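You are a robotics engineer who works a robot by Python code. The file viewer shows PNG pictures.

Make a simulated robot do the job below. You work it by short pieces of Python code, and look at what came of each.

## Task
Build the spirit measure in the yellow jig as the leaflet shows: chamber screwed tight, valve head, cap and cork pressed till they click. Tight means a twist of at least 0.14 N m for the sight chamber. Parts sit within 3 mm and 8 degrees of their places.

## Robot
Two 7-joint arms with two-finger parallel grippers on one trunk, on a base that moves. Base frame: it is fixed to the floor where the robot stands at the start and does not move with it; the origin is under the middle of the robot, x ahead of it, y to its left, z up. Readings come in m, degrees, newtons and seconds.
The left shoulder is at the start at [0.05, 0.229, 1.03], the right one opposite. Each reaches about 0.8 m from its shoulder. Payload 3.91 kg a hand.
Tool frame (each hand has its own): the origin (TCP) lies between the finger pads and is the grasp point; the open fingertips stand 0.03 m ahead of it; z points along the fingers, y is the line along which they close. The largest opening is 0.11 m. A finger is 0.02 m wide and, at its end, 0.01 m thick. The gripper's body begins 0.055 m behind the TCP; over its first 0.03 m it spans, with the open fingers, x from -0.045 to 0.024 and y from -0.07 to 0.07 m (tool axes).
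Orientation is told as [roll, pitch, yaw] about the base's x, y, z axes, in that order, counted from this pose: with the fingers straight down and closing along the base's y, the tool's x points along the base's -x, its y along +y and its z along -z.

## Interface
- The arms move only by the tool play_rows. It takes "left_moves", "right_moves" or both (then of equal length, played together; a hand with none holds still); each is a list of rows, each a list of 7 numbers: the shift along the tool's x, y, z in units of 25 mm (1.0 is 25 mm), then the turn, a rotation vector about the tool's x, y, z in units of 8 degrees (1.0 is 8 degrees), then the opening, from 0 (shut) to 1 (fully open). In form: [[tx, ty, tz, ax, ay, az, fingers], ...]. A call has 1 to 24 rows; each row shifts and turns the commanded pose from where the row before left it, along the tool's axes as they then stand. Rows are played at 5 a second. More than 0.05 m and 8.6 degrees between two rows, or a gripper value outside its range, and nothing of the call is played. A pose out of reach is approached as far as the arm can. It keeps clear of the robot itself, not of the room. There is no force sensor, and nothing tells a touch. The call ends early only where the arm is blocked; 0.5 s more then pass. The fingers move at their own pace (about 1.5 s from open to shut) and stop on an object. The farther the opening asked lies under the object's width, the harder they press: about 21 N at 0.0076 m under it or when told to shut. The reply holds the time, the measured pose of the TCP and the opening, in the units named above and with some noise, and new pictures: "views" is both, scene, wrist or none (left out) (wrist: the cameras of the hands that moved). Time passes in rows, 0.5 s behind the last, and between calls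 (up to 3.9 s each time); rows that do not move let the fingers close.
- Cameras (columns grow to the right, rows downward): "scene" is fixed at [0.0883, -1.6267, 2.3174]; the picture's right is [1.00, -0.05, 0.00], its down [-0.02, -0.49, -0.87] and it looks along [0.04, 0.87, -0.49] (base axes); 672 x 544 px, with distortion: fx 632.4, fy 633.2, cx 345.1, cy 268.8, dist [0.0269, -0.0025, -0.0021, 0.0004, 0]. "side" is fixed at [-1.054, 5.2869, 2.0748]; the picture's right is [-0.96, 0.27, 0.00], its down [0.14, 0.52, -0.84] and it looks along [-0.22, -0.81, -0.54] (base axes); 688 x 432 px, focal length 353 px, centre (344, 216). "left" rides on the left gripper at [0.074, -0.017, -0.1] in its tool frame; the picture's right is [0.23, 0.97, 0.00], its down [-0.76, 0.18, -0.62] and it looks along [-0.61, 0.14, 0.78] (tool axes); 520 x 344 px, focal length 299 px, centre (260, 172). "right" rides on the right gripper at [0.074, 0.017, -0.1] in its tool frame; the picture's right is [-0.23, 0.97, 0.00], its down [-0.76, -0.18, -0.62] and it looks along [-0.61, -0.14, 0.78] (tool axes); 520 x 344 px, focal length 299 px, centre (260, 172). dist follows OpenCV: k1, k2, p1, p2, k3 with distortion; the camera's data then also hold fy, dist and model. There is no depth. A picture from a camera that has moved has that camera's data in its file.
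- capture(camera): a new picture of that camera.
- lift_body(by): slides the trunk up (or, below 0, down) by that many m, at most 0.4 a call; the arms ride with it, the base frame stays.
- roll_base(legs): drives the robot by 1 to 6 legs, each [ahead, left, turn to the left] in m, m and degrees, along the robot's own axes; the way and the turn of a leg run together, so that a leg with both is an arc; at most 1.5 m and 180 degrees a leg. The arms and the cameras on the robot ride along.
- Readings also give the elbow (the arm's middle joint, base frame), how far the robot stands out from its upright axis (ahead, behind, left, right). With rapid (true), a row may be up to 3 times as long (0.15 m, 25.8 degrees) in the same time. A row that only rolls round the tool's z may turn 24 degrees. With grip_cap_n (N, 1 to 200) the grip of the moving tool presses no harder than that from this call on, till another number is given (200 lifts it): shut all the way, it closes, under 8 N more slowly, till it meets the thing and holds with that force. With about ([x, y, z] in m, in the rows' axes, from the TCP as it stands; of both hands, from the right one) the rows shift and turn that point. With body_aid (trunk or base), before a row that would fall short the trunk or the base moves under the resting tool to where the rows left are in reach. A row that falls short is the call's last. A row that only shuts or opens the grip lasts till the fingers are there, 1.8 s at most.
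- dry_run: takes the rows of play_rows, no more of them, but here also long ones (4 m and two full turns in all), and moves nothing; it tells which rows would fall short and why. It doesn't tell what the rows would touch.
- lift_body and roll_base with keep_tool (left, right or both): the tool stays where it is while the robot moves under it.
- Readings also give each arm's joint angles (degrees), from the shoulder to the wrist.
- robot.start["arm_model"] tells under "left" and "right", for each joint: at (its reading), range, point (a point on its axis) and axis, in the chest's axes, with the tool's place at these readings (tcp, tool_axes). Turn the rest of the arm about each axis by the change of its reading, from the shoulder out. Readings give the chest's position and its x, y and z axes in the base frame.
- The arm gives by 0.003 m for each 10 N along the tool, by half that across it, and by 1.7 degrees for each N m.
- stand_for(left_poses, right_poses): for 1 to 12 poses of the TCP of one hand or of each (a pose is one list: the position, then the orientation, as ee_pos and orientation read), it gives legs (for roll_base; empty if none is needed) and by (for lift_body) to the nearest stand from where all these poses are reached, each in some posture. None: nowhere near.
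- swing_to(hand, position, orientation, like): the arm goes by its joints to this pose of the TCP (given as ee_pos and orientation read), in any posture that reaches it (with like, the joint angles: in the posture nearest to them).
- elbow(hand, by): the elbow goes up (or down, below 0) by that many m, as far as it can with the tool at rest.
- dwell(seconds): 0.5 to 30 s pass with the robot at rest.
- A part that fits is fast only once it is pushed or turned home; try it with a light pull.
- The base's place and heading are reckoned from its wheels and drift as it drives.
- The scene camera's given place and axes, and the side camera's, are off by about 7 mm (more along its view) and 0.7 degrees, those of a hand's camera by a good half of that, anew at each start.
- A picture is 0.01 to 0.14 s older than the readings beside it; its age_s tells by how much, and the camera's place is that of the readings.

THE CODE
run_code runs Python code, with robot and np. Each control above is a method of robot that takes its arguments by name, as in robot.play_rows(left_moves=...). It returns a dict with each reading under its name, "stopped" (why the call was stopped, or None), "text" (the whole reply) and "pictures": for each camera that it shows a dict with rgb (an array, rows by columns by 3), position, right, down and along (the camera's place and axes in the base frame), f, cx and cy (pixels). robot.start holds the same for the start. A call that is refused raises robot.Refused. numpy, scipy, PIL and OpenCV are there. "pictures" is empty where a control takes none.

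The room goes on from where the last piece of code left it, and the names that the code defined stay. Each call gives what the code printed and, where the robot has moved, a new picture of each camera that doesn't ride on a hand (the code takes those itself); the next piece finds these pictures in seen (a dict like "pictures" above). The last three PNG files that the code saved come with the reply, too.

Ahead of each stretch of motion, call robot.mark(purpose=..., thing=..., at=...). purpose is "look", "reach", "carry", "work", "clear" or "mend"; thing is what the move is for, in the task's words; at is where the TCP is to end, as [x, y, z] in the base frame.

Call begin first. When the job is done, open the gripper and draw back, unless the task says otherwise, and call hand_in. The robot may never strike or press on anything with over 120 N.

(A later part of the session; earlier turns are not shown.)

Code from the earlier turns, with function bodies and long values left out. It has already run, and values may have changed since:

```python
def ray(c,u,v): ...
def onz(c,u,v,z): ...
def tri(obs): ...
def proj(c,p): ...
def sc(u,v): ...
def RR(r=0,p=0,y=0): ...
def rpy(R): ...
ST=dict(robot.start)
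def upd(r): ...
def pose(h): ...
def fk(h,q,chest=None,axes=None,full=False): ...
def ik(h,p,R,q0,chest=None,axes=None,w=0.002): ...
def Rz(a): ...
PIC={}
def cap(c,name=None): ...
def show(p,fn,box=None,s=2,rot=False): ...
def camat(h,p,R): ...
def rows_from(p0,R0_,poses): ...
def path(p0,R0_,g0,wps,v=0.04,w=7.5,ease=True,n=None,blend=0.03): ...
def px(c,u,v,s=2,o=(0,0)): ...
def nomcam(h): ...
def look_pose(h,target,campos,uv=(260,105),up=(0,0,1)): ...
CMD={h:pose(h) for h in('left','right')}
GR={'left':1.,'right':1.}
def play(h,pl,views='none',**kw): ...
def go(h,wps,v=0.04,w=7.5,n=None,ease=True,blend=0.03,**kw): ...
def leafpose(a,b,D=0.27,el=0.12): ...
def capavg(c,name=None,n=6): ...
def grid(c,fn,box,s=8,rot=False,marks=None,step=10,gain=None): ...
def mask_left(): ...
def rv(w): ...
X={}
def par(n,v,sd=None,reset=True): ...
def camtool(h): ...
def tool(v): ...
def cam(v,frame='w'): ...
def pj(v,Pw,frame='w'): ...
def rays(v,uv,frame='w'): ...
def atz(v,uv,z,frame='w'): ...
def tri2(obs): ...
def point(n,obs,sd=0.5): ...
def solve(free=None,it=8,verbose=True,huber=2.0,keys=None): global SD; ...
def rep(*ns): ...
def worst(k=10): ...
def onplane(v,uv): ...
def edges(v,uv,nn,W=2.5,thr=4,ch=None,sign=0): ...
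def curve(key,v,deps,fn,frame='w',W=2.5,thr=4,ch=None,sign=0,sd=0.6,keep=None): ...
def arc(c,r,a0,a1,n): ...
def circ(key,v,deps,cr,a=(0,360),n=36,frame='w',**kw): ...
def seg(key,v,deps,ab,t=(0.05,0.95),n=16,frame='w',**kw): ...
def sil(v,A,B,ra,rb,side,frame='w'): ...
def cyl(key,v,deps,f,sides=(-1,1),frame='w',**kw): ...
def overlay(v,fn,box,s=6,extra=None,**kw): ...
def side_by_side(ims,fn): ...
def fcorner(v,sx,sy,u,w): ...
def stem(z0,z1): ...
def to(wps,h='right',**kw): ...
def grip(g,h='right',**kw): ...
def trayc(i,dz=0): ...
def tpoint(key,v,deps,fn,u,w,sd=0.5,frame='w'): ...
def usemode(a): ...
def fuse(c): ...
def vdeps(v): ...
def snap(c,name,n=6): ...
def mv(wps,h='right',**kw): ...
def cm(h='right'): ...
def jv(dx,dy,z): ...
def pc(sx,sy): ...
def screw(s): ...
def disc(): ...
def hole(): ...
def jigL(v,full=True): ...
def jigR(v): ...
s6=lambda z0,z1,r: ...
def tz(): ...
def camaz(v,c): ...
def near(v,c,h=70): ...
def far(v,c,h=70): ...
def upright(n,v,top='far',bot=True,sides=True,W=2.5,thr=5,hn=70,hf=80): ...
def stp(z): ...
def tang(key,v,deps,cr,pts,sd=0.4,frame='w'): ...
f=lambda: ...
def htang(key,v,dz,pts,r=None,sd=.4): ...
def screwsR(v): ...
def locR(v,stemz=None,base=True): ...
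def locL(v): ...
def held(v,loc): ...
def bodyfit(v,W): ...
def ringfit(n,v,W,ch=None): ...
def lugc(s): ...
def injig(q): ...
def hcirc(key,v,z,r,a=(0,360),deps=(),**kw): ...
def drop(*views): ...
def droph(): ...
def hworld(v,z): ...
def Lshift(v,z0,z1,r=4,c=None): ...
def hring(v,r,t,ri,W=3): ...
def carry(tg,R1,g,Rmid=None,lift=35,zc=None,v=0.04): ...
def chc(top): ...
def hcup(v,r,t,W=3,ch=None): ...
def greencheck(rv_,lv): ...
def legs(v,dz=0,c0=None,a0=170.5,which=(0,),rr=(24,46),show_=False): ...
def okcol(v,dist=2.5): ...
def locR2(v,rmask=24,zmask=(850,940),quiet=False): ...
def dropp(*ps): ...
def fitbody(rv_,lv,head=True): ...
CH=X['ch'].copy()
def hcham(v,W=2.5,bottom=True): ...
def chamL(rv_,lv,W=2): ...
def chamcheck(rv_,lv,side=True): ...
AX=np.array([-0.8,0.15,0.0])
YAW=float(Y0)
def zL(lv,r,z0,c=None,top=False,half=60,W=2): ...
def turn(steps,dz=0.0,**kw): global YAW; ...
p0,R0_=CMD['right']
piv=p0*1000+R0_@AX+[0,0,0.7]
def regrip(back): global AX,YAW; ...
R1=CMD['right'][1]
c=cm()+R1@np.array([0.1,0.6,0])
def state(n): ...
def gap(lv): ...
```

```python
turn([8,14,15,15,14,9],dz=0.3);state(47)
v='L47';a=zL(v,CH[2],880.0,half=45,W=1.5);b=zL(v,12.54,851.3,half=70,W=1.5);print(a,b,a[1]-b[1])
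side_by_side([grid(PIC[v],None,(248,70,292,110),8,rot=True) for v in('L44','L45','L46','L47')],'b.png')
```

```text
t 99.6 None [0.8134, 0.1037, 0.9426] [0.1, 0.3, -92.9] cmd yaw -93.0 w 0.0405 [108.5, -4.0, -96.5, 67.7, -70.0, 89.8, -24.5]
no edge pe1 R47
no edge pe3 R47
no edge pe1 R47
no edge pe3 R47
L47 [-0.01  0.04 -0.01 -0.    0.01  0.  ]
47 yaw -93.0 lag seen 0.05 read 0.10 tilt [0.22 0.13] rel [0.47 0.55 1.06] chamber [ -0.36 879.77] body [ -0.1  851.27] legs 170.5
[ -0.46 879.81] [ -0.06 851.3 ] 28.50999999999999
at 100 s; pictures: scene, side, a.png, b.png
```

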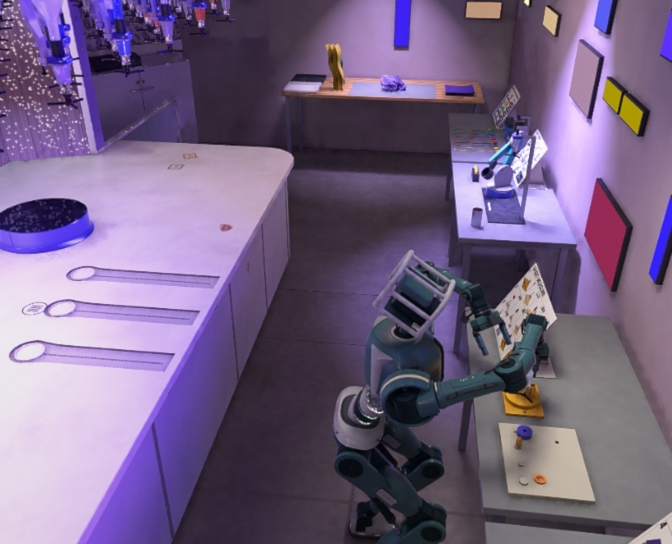

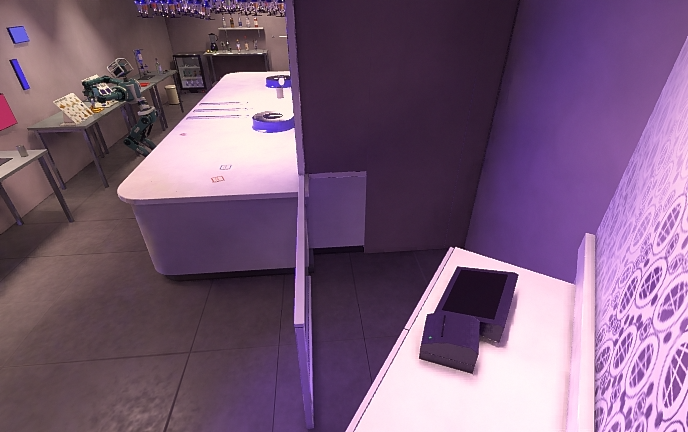

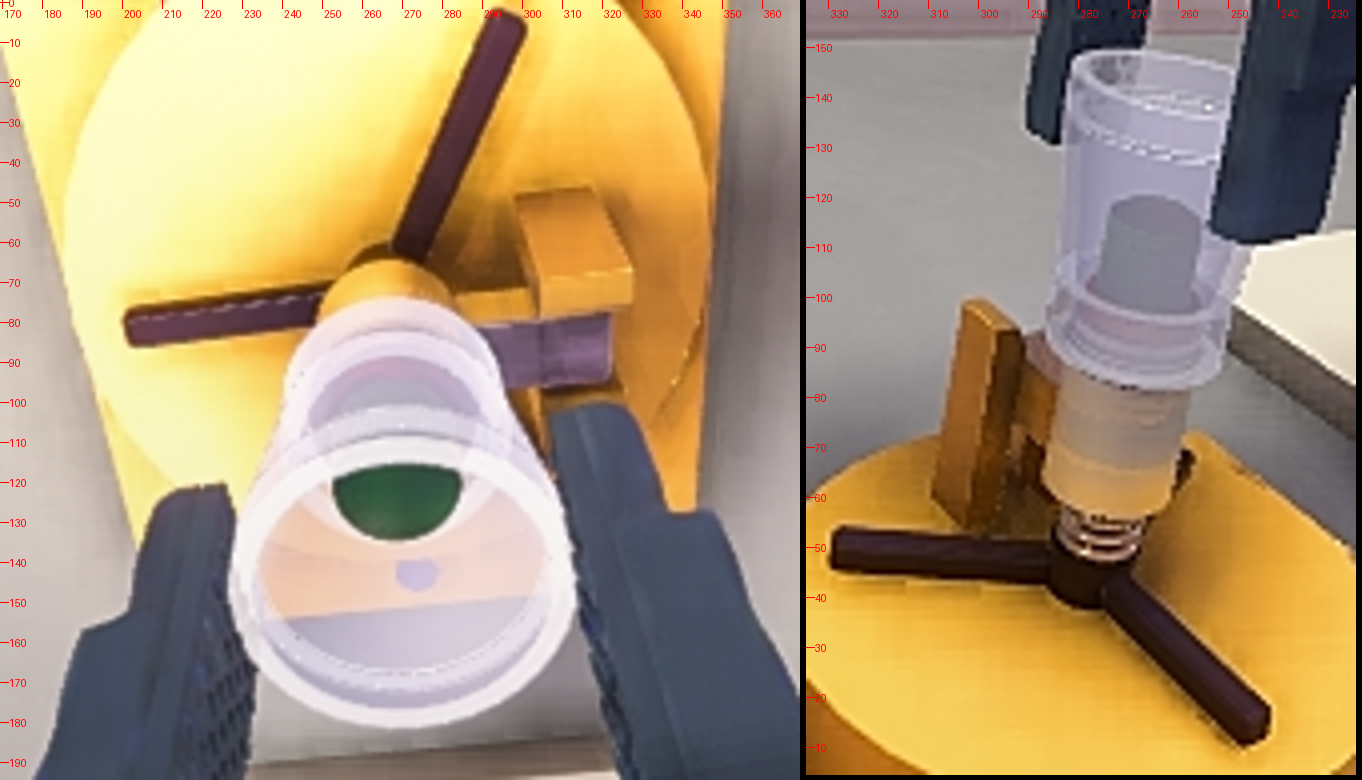

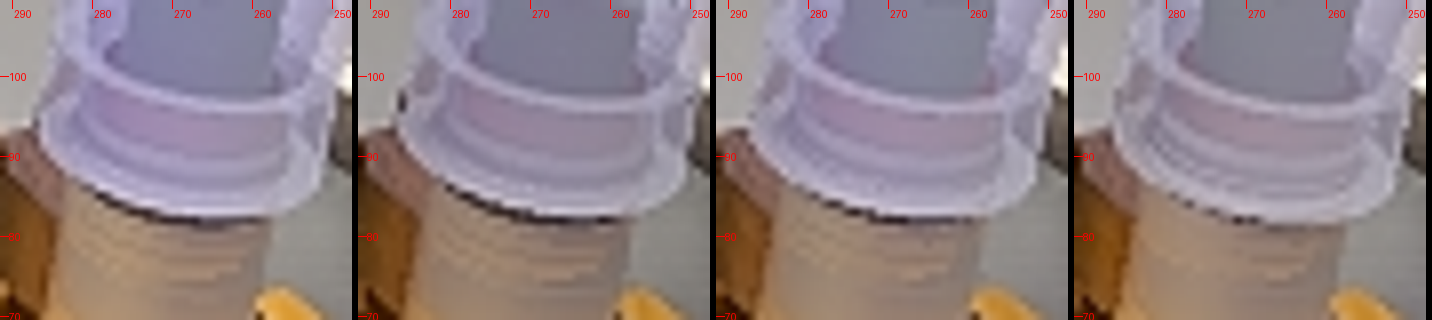

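```python
def st2(n):
    state(n);v='L%d'%n;a=zL(v,CH[2],879.3,half=45,W=1.5);b=zL(v,12.54,851.3,half=70,W=1.5);print(a,b,'gap',round(a[1]-b[1],2))
    side_by_side([grid(PIC['L%d'%k],None,(248,70,292,110),8,rot=True) for k in range(n-3,n+1)],'b.png')
turn([8,14,15,15,15,14,9],dz=0.5);st2(48)
```

```text
t 101.4 None [0.8132, 0.102, 0.9424] [-0.3, 0.0, 176.9] cmd yaw 177.0 w 0.0405 [114.4, -5.0, -105.2, 68.0, -60.7, 84.1, 63.1]
L48 [-0.01  0.03 -0.01 -0.    0.    0.  ]
48 yaw -183.0 lag seen 0.15 read -0.10 tilt [-0.15  0.05] rel [-0.27  0.59  0.94] chamber [ -0.96 878.6 ] body [ -0.48 851.02] legs 171.5
[ -0.98 878.6 ] [ -0.46 851.04] gap 27.56
at 101 s; pictures: scene, side, a.png, b.png
```

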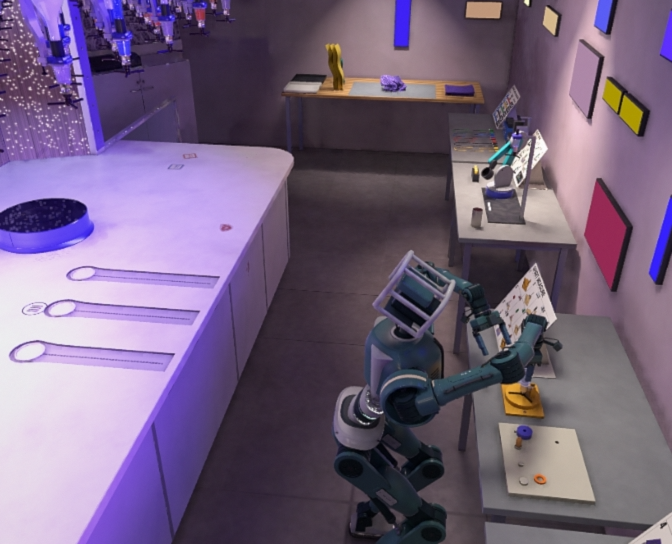

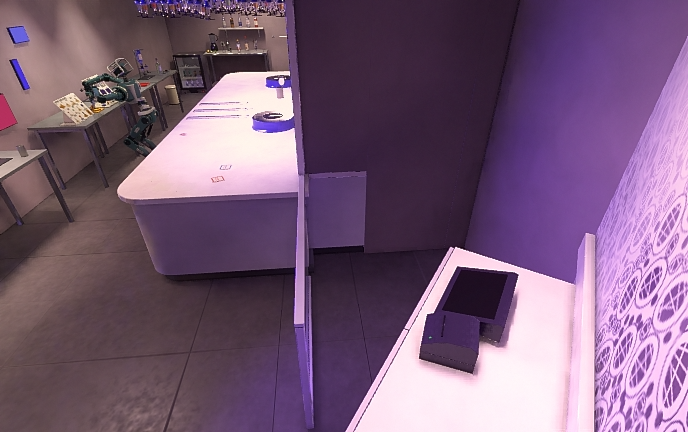

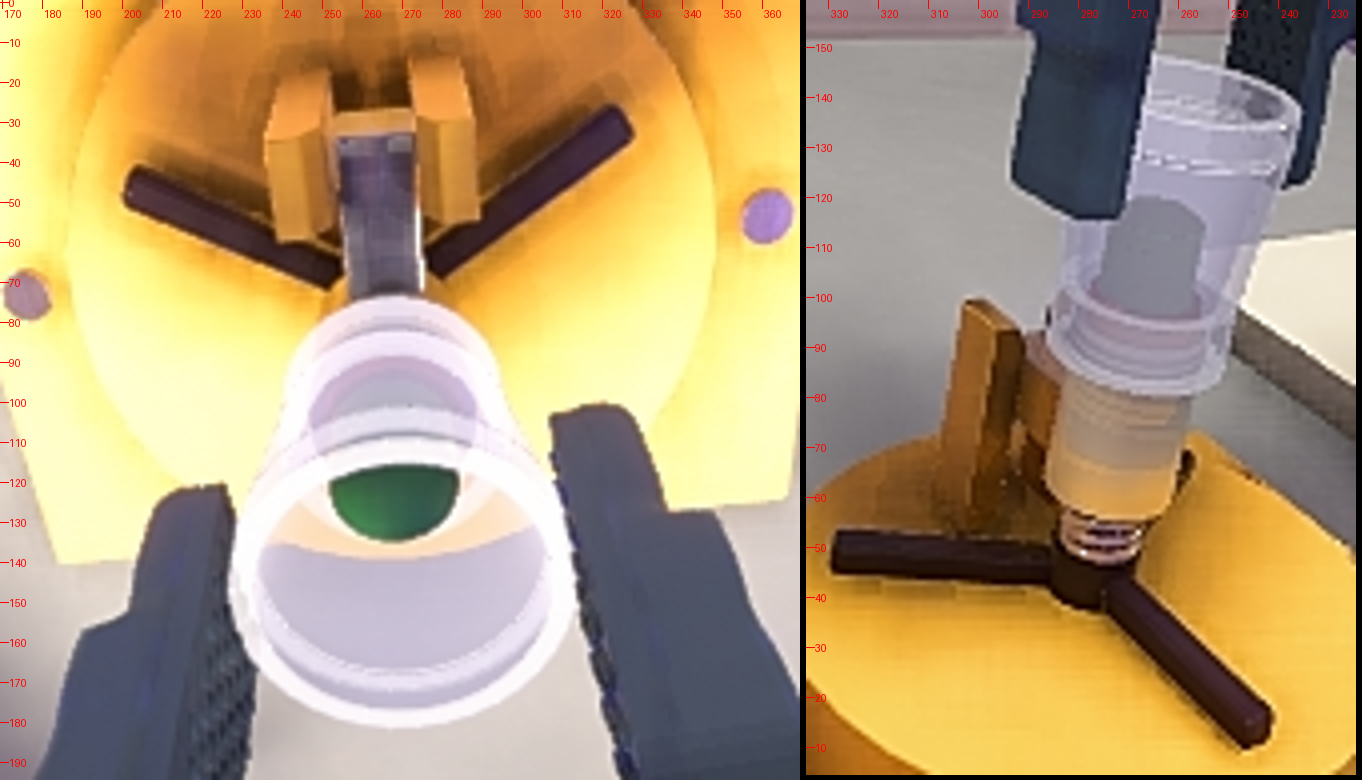

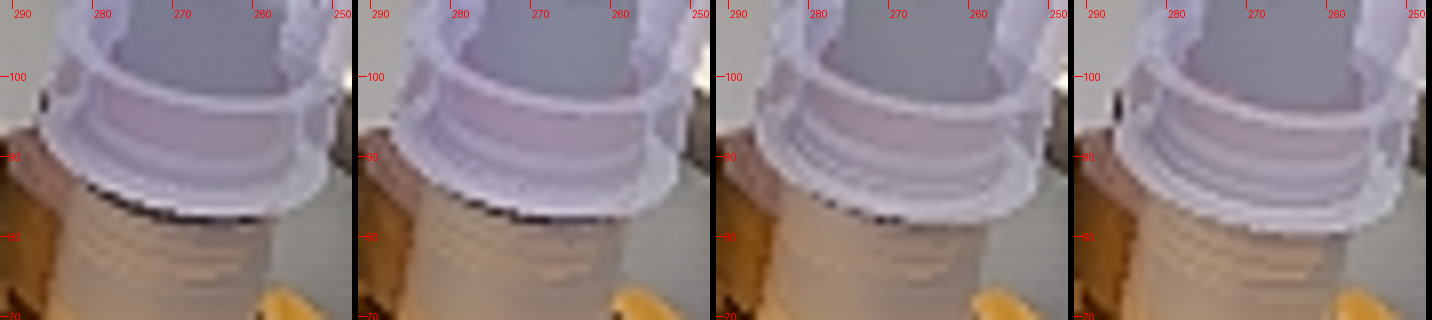

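```python
turn([8,15,16,16,16,16,10,6],dz=0.7);st2(49)
```

```text
t 103.3 None [0.8138, 0.1021, 0.9417] [0.1, -0.1, 73.9] cmd yaw 74.0 w 0.0405 [123.8, -8.8, -119.2, 67.9, -44.7, 76.2, 159.9]
no edge pe1 R49
no edge pe1 R49
L49 [ 0.01  0.02  0.05 -0.    0.    0.  ]
49 yaw -286.0 lag seen -0.06 read -0.10 tilt [ 0.16 -0.01] rel [0.46 1.18 0.66] chamber [ -0.23 877.63] body [ -0.21 850.74] legs 170.75
no edge lzc L49
Traceback (most recent call last):
  File "code84", line 2, in <module>
    turn([8,15,16,16,16,16,10,6],dz=0.7);st2(49)
                                         ~~~^^^^
  File "code83", line 3, in st2
    state(n);v='L%d'%n;a=zL(v,CH[2],879.3,half=45,W=1.5);b=zL(v,12.54,851.3,half=70,W=1.5);print(a,b,'gap',round(a[1]-b[1],2))
                         ~~^^^^^^^^^^^^^^^^^^^^^^^^^^^^^
  File "code77", line 7, in zL
    solve(free=['lz'],verbose=False)
    ~~~~~^^^^^^^^^^^^^^^^^^^^^^^^^^^
ValueError: zero-size array to reduction operation maximum which has no identity
at 103 s; pictures: scene, side, a.png
```

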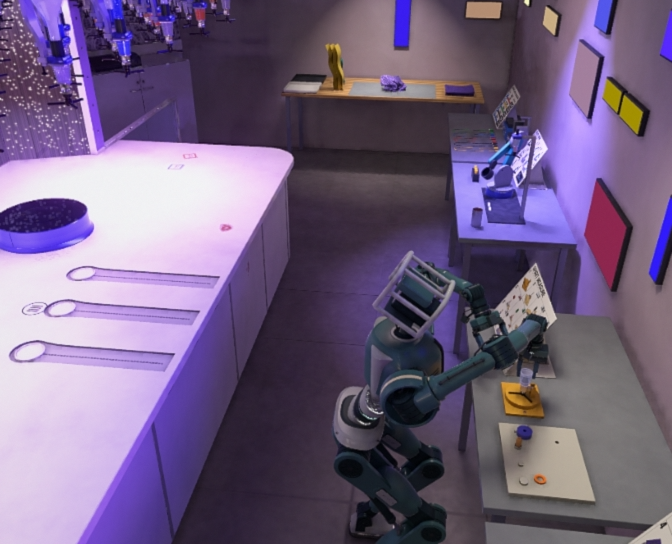

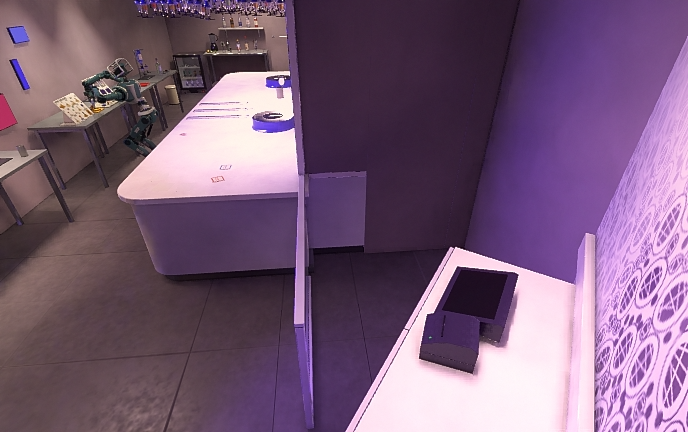

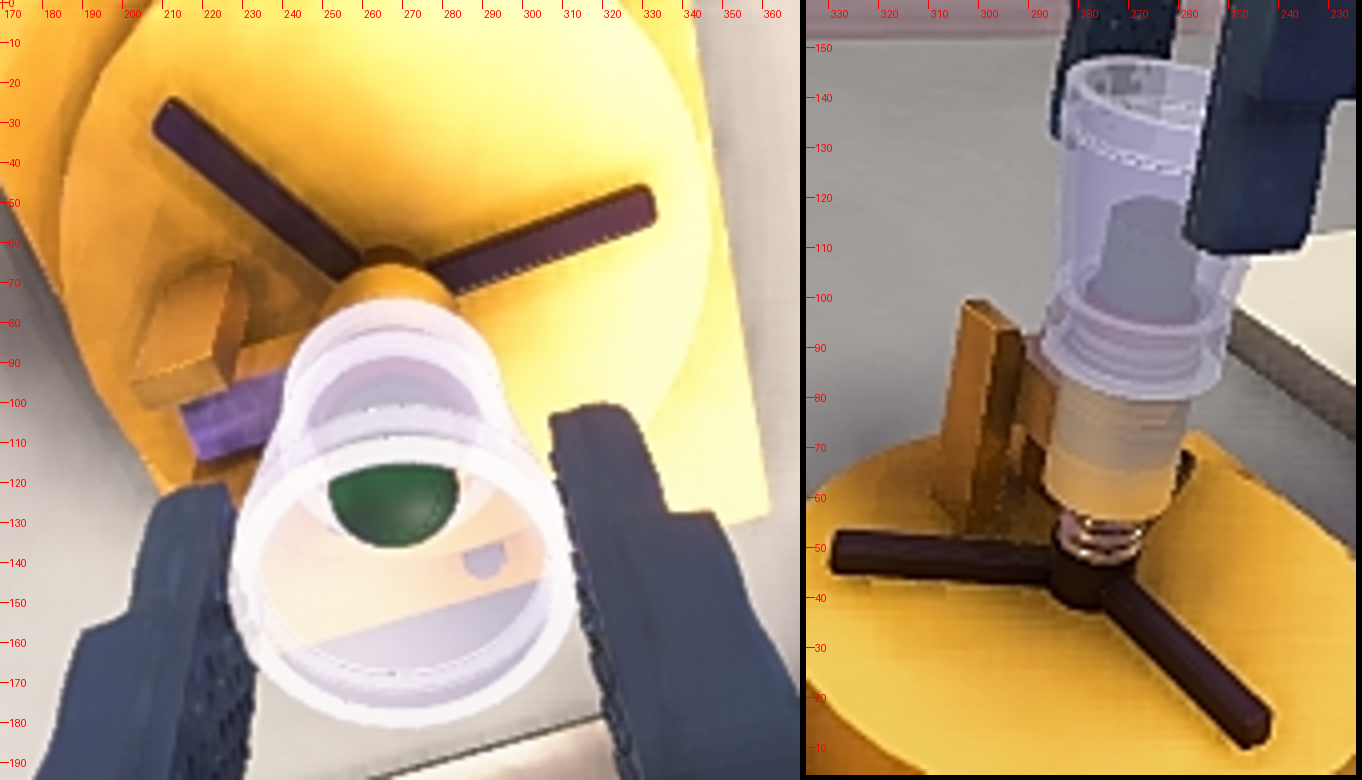

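```python
dropp('lz')
robot.mark(purpose='work',thing='the sight chamber: wind the wrist back for the next turn',at=[0.8136,0.1014,0.9415])
piv=cm()+[0,0,0.4]
regrip(315)
snap('right','R50');snap('left','L50');locR2('R50',24,(850,935));locL('L50')
droph();par('h',[0,0,64],[2,2,1])
for W in(3,2,1.5): hcham('R50',W);solve(free=['h'],verbose=False)
rep('h');print(hworld('R50',0),'chamber',zL('L50',CH[2],877.8),'body',zL('L50',12.54,851))
side_by_side([overlay('R50',None,(200,40,340,195),5),overlay('L50',None,(225,35,315,170),7,rot=True)],'a.png')
```

```text
t 107.4 None [0.8149, 0.1027, 0.9427] [0.3, 0.0, 29.1] cmd yaw 29.0 w 0.0503 [103.2, -3.6, -88.6, 67.9, -77.8, 95.2, -145.0]
R50 tool [813.87 101.59 942.9 ] [ 0.28 -0.01 29.14] rel cmd [0.75 0.02 1.51] sd [0.2  0.18 0.2 ] rms [0.2, 0.2, 0.2, 0.1, 0.2]
L50 [ 0.04  0.01 -0.02 -0.    0.    0.  ]
h [-0.08  0.91 64.31] +- [0.16 0.09 0.28]
[813.3565 102.7112 878.5933] chamber [ -0.33 877.7 ] body [ -0.36 850.76]
at 107 s; pictures: scene, side, a.png
```

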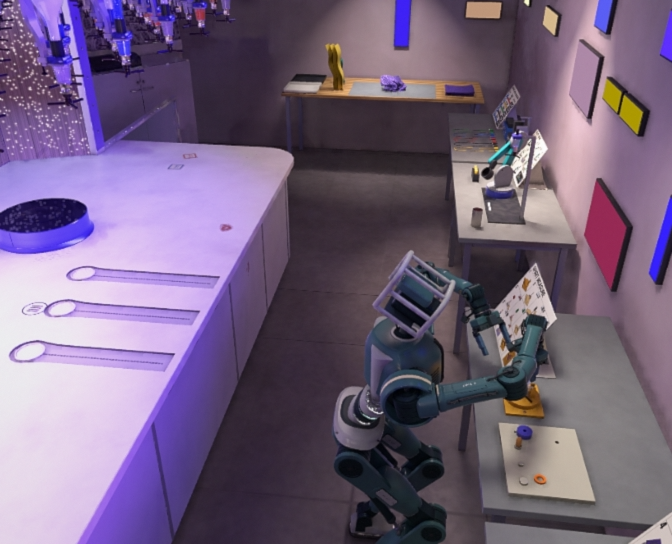

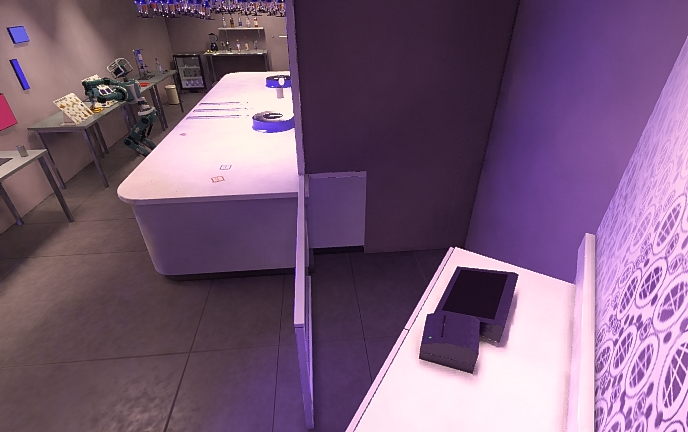

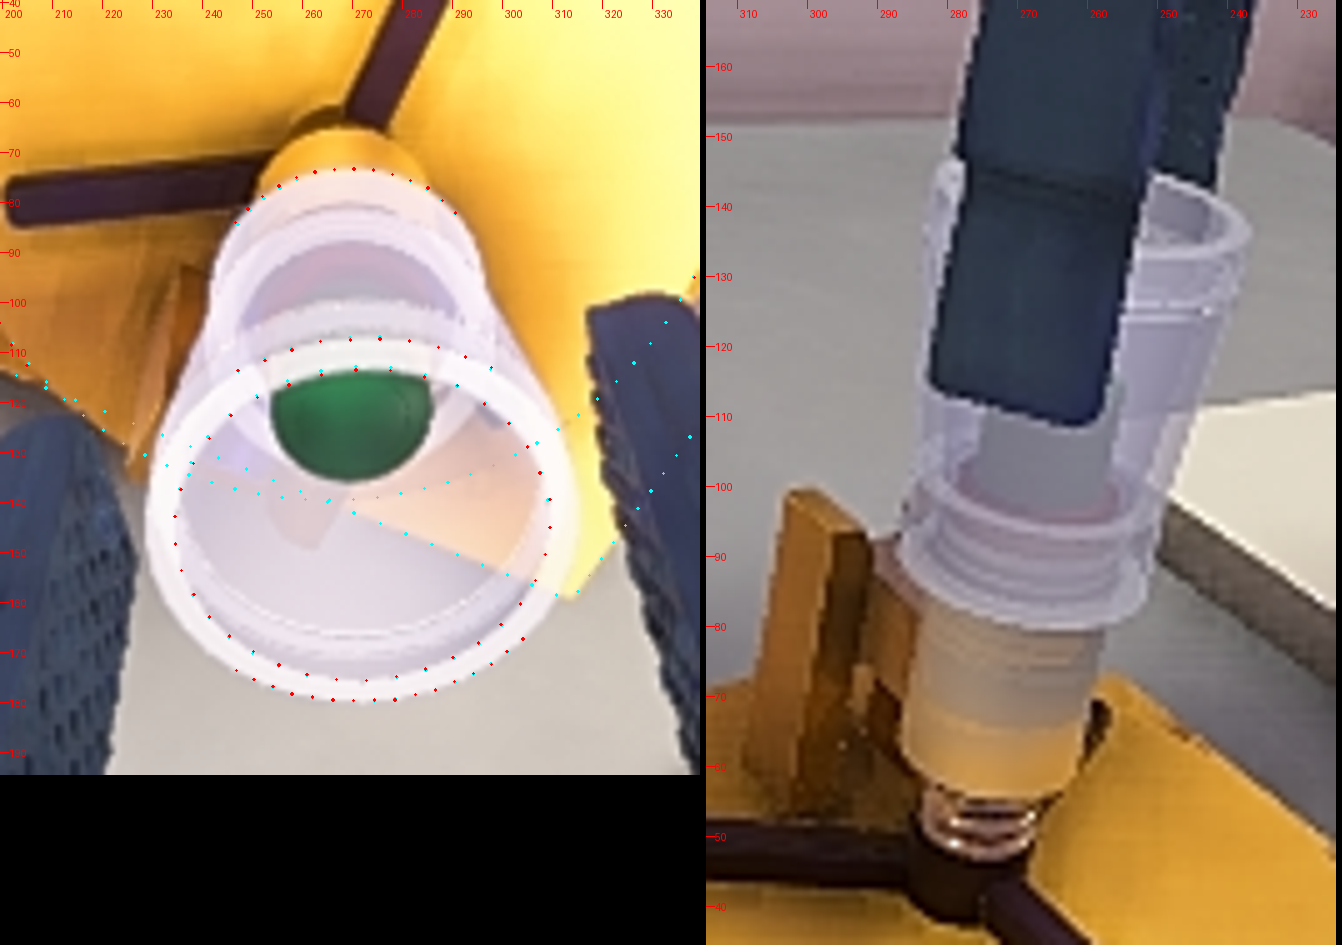

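```python
robot.mark(purpose='work',thing='the sight chamber: screw it tight',at=[0.8136,0.1014,0.941])
R1=CMD['right'][1];c=cm()+R1@np.array([0.0,0.6,0])
play('right',[(c/1000,R1,0.25)]*4)
ZC=877.6
def state(n):
    global ZC
    rv_,lv='R%d'%n,'L%d'%n
    snap('right',rv_);snap('left',lv);locR2(rv_,24,(850,935),True);locL(lv)
    p,R=tool(rv_);lag=(rpy(R)[2]-YAW+180)%360-180;lag2=(ST['right_orientation'][2]-YAW+180)%360-180
    a=zL(lv,CH[2],ZC-.3);ZC=a[1];b=zL(lv,12.54,851)
    print(n,'yaw',YAW,'lag seen %.2f read %.2f'%(lag,lag2),'tilt',rpy(R)[:2].round(2),'rel',(p-cm()).round(2),'chamber',a,'body',b,'gap',round(a[1]-b[1],2),'legs',legs(rv_,0,X['bj'][:2],which=(0,1,2),rr=(32,46)))
    side_by_side([grid(PIC[rv_],None,(170,0,370,195),4),grid(PIC[lv],None,(225,5,335,160),5,rot=True)],'a.png')
    side_by_side([grid(PIC['L%d'%k],None,(248,70,292,110),8,rot=True) for k in range(n-3,n+1)],'b.png')
turn([8,14,15,15,15,14,9],dz=1.0);state(51)
```

```text
right t 108.7 pos [0.8122 0.1032 0.9426] rpy [0.1, 0.1, 29.3] w 0.0415 err mm [-0.6  1.1  1.2] q [103.2, -3.8, -88.6, 67.9, -77.8, 95.3, -145.0]
t 110.5 None [0.8141, 0.1035, 0.942] [0.3, 0.1, -61.3] cmd yaw -61.0 w 0.0415 [106.2, -3.7, -93.0, 68.3, -73.6, 91.9, -55.1]
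no edge pe3 R51
no edge pe3 R51
L51 [-0.03  0.   -0.04  0.    0.01  0.  ]
51 yaw -61.0 lag seen -0.04 read -0.30 tilt [0.26 0.03] rel [0.41 0.26 1.39] chamber [ -0.64 877.32] body [ -0.46 850.98] gap 26.34 legs 171.75
at 110 s; pictures: scene, side, a.png, b.png
```

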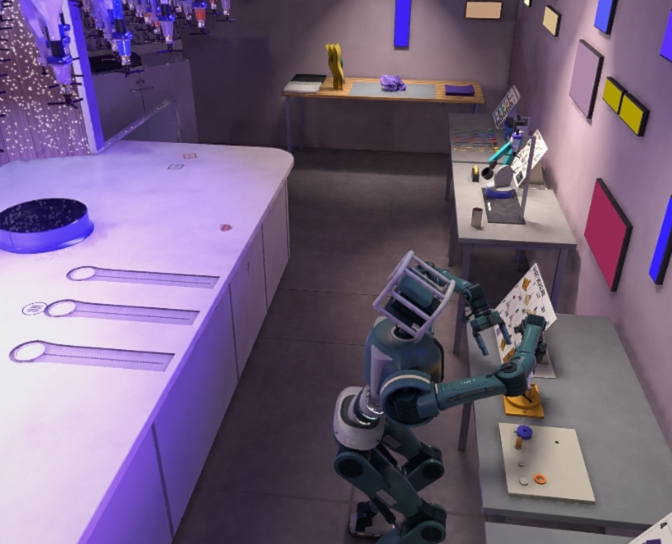

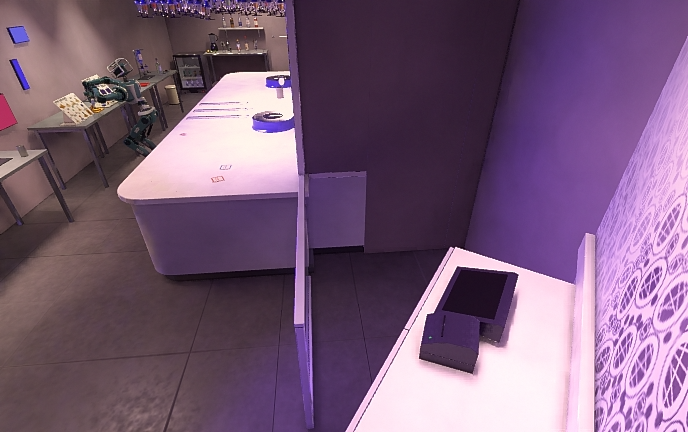

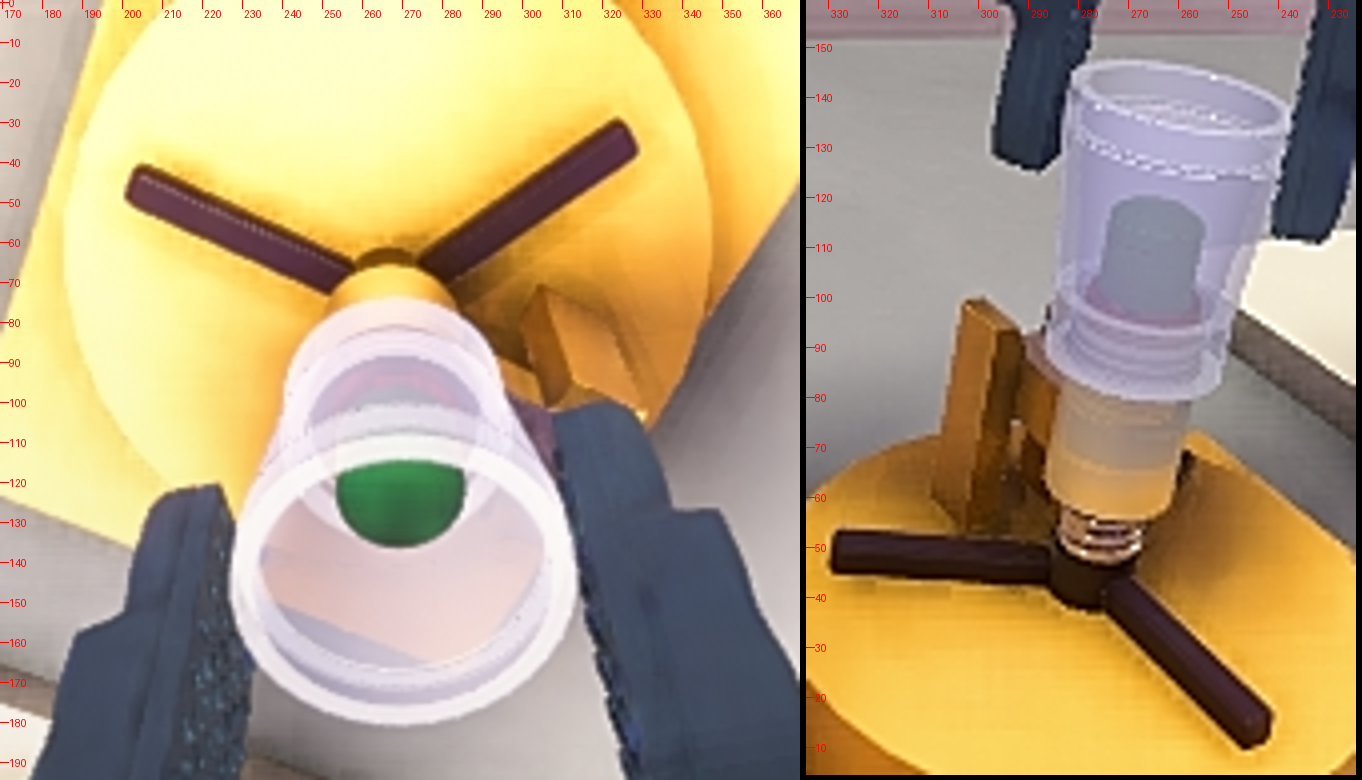

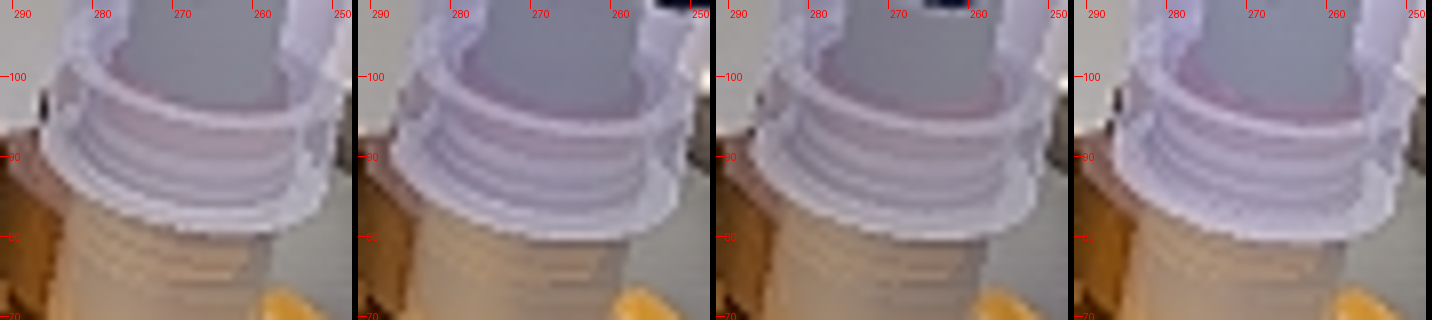

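```python
turn([8,15,16,16,16,16,14,9],dz=0.8);state(52)
```

```text
t 112.4 None [0.8143, 0.1034, 0.9411] [0.0, 0.1, -171.1] cmd yaw -171.0 w 0.0415 [113.1, -4.9, -103.5, 68.0, -62.9, 85.2, 51.9]
L52 [ 0.08 -0.06  0.18 -0.01 -0.01  0.  ]
52 yaw -171.0 lag seen -0.03 read -0.10 tilt [0.09 0.01] rel [-0.07  0.9   1.88] chamber [ -0.97 876.03] body [ -0.68 850.57] gap 25.46 legs 171.5
at 112 s; pictures: scene, side, a.png, b.png
```

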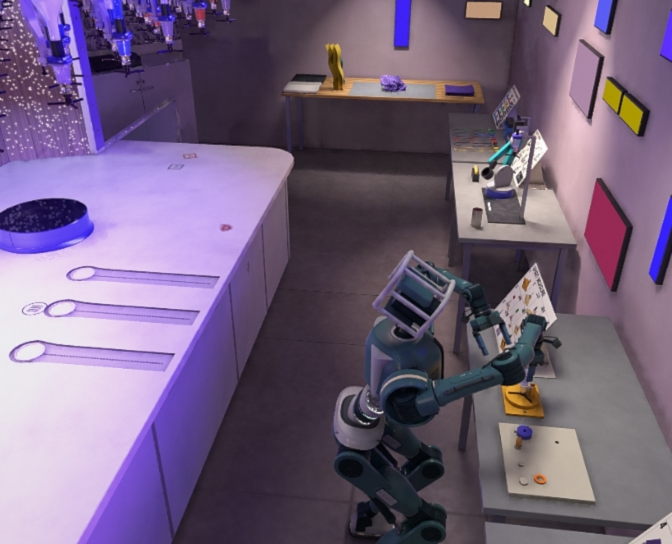

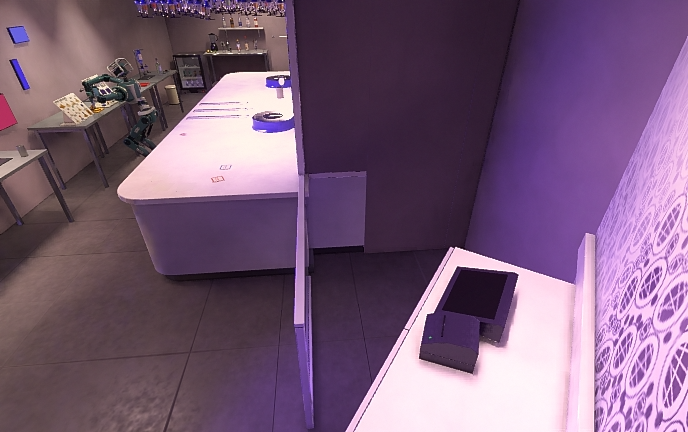

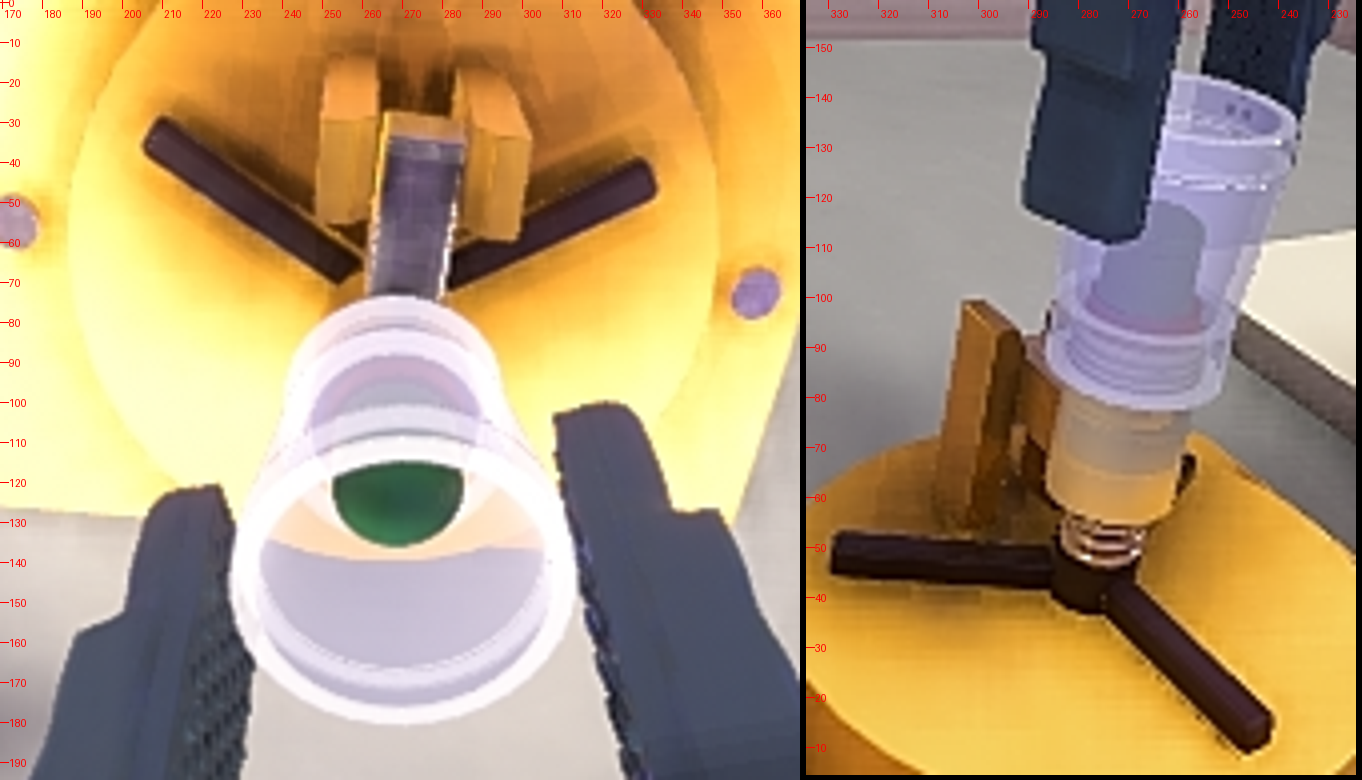

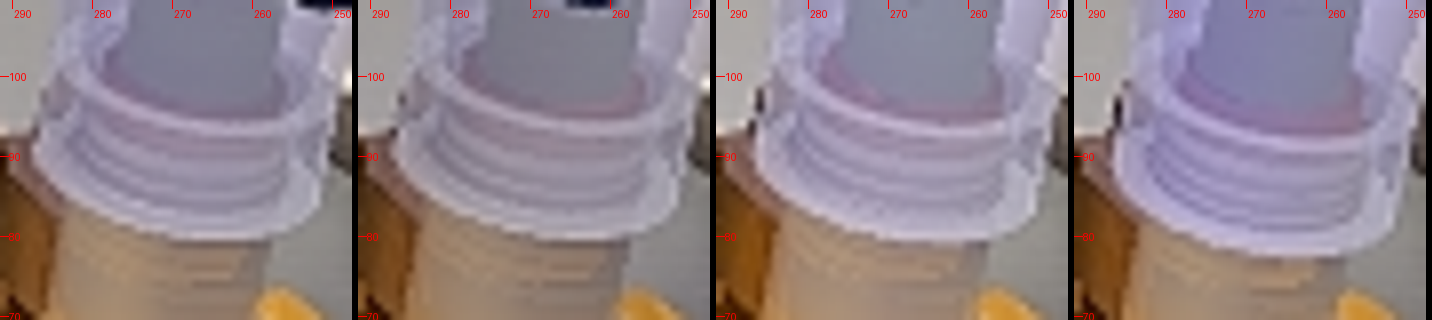

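```python
turn([8,15,16,16,16,16,14,9,5],dz=0.5);state(53)
```

```text
t 114.5 None [0.8139, 0.1035, 0.9392] [0.2, -0.1, 74.0] cmd yaw 74.0 w 0.0415 [122.7, -8.4, -117.9, 68.0, -46.5, 76.6, 160.6]
no edge pe1 R53
no edge pe1 R53
L53 [ 0.02  0.02  0.   -0.    0.    0.  ]
53 yaw -286.0 lag seen 0.15 read 0.00 tilt [ 0.19 -0.1 ] rel [0.66 1.03 1.5 ] chamber [  0.04 875.07] body [ -0.14 850.4 ] gap 24.67 legs 170.25
at 115 s; pictures: scene, side, a.png, b.png
```

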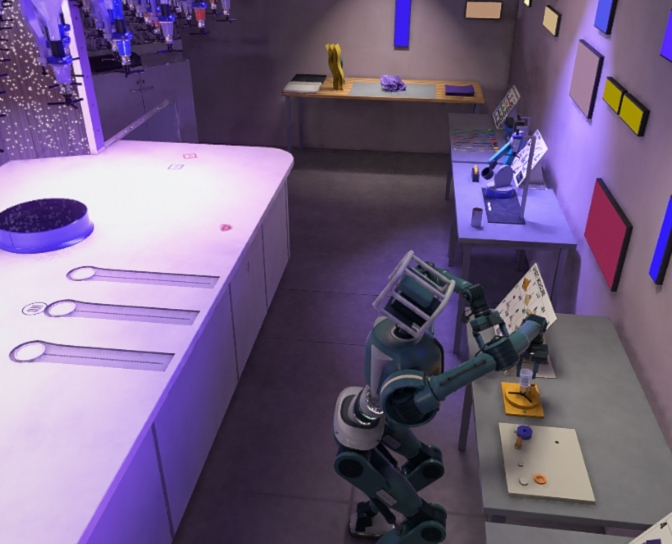

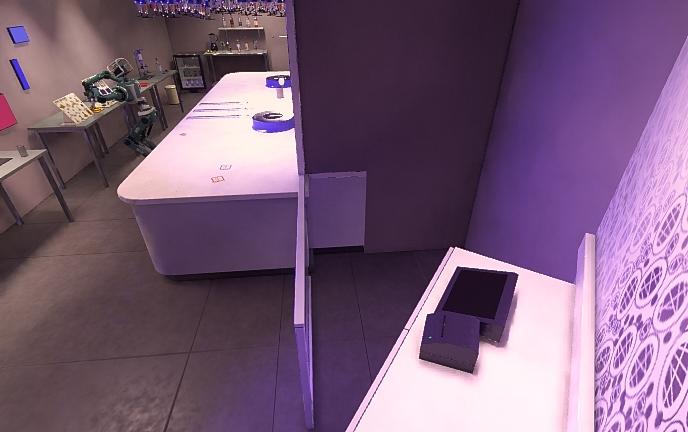

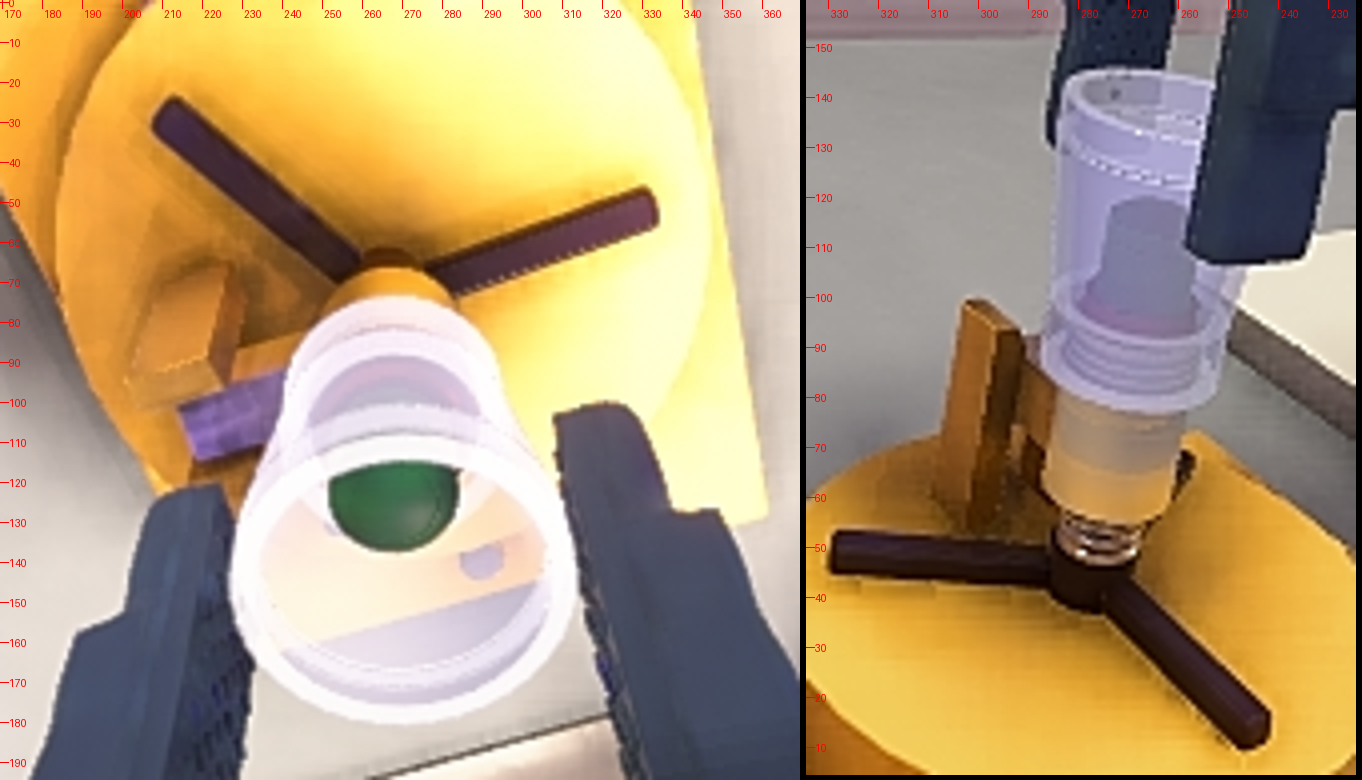

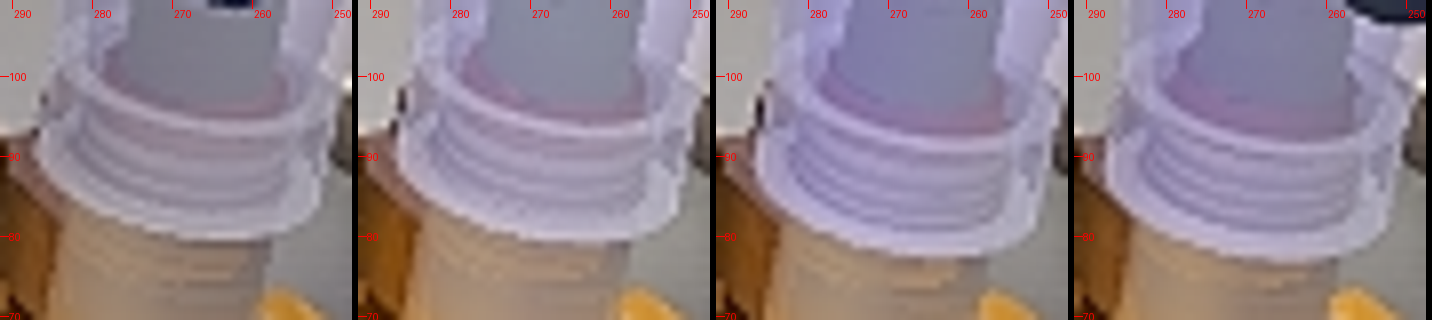

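```python
robot.mark(purpose='work',thing='the sight chamber: wind the wrist back for the next turn',at=[0.8136,0.1014,0.939])
piv=cm()+[0,0,0.4]
regrip(315)
snap('right','R54');snap('left','L54');locR2('R54',24,(850,935));locL('L54')
droph();par('h',[0,0,64],[2,2,1])
for W in(3,2,1.5): hcham('R54',W);solve(free=['h'],verbose=False)
rep('h');print(hworld('R54',0),'chamber',zL('L54',CH[2],875.3),'body',zL('L54',12.54,850.7))
side_by_side([overlay('R54',None,(200,40,340,195),5),overlay('L54',None,(225,35,315,170),7,rot=True)],'a.png')
side_by_side([grid(PIC[v],None,(255,35,295,75),8,rot=True) for v in('L36','L45','L50','L54')],'b.png')
```

```text
t 118.6 None [0.8142, 0.1033, 0.9384] [0.3, 0.0, 29.2] cmd yaw 29.0 w 0.0503 [102.2, -3.8, -88.4, 68.0, -78.7, 95.1, -144.9]
R54 tool [813.98 103.08 938.93] [ 0.29  0.05 29.17] rel cmd [ 1.15  0.98 -0.56] sd [0.19 0.18 0.19] rms [0.3, 0.1, 0.3, 0.2, 0.2]
L54 [ 0.05  0.03 -0.17  0.01  0.01  0.  ]
h [ 0.92  0.28 62.72] +- [0.16 0.09 0.27]
[812.8413 103.1288 876.2082] chamber [ -0.09 875.26] body [ -0.17 850.59]
at 119 s; pictures: scene, side, a.png, b.png
```

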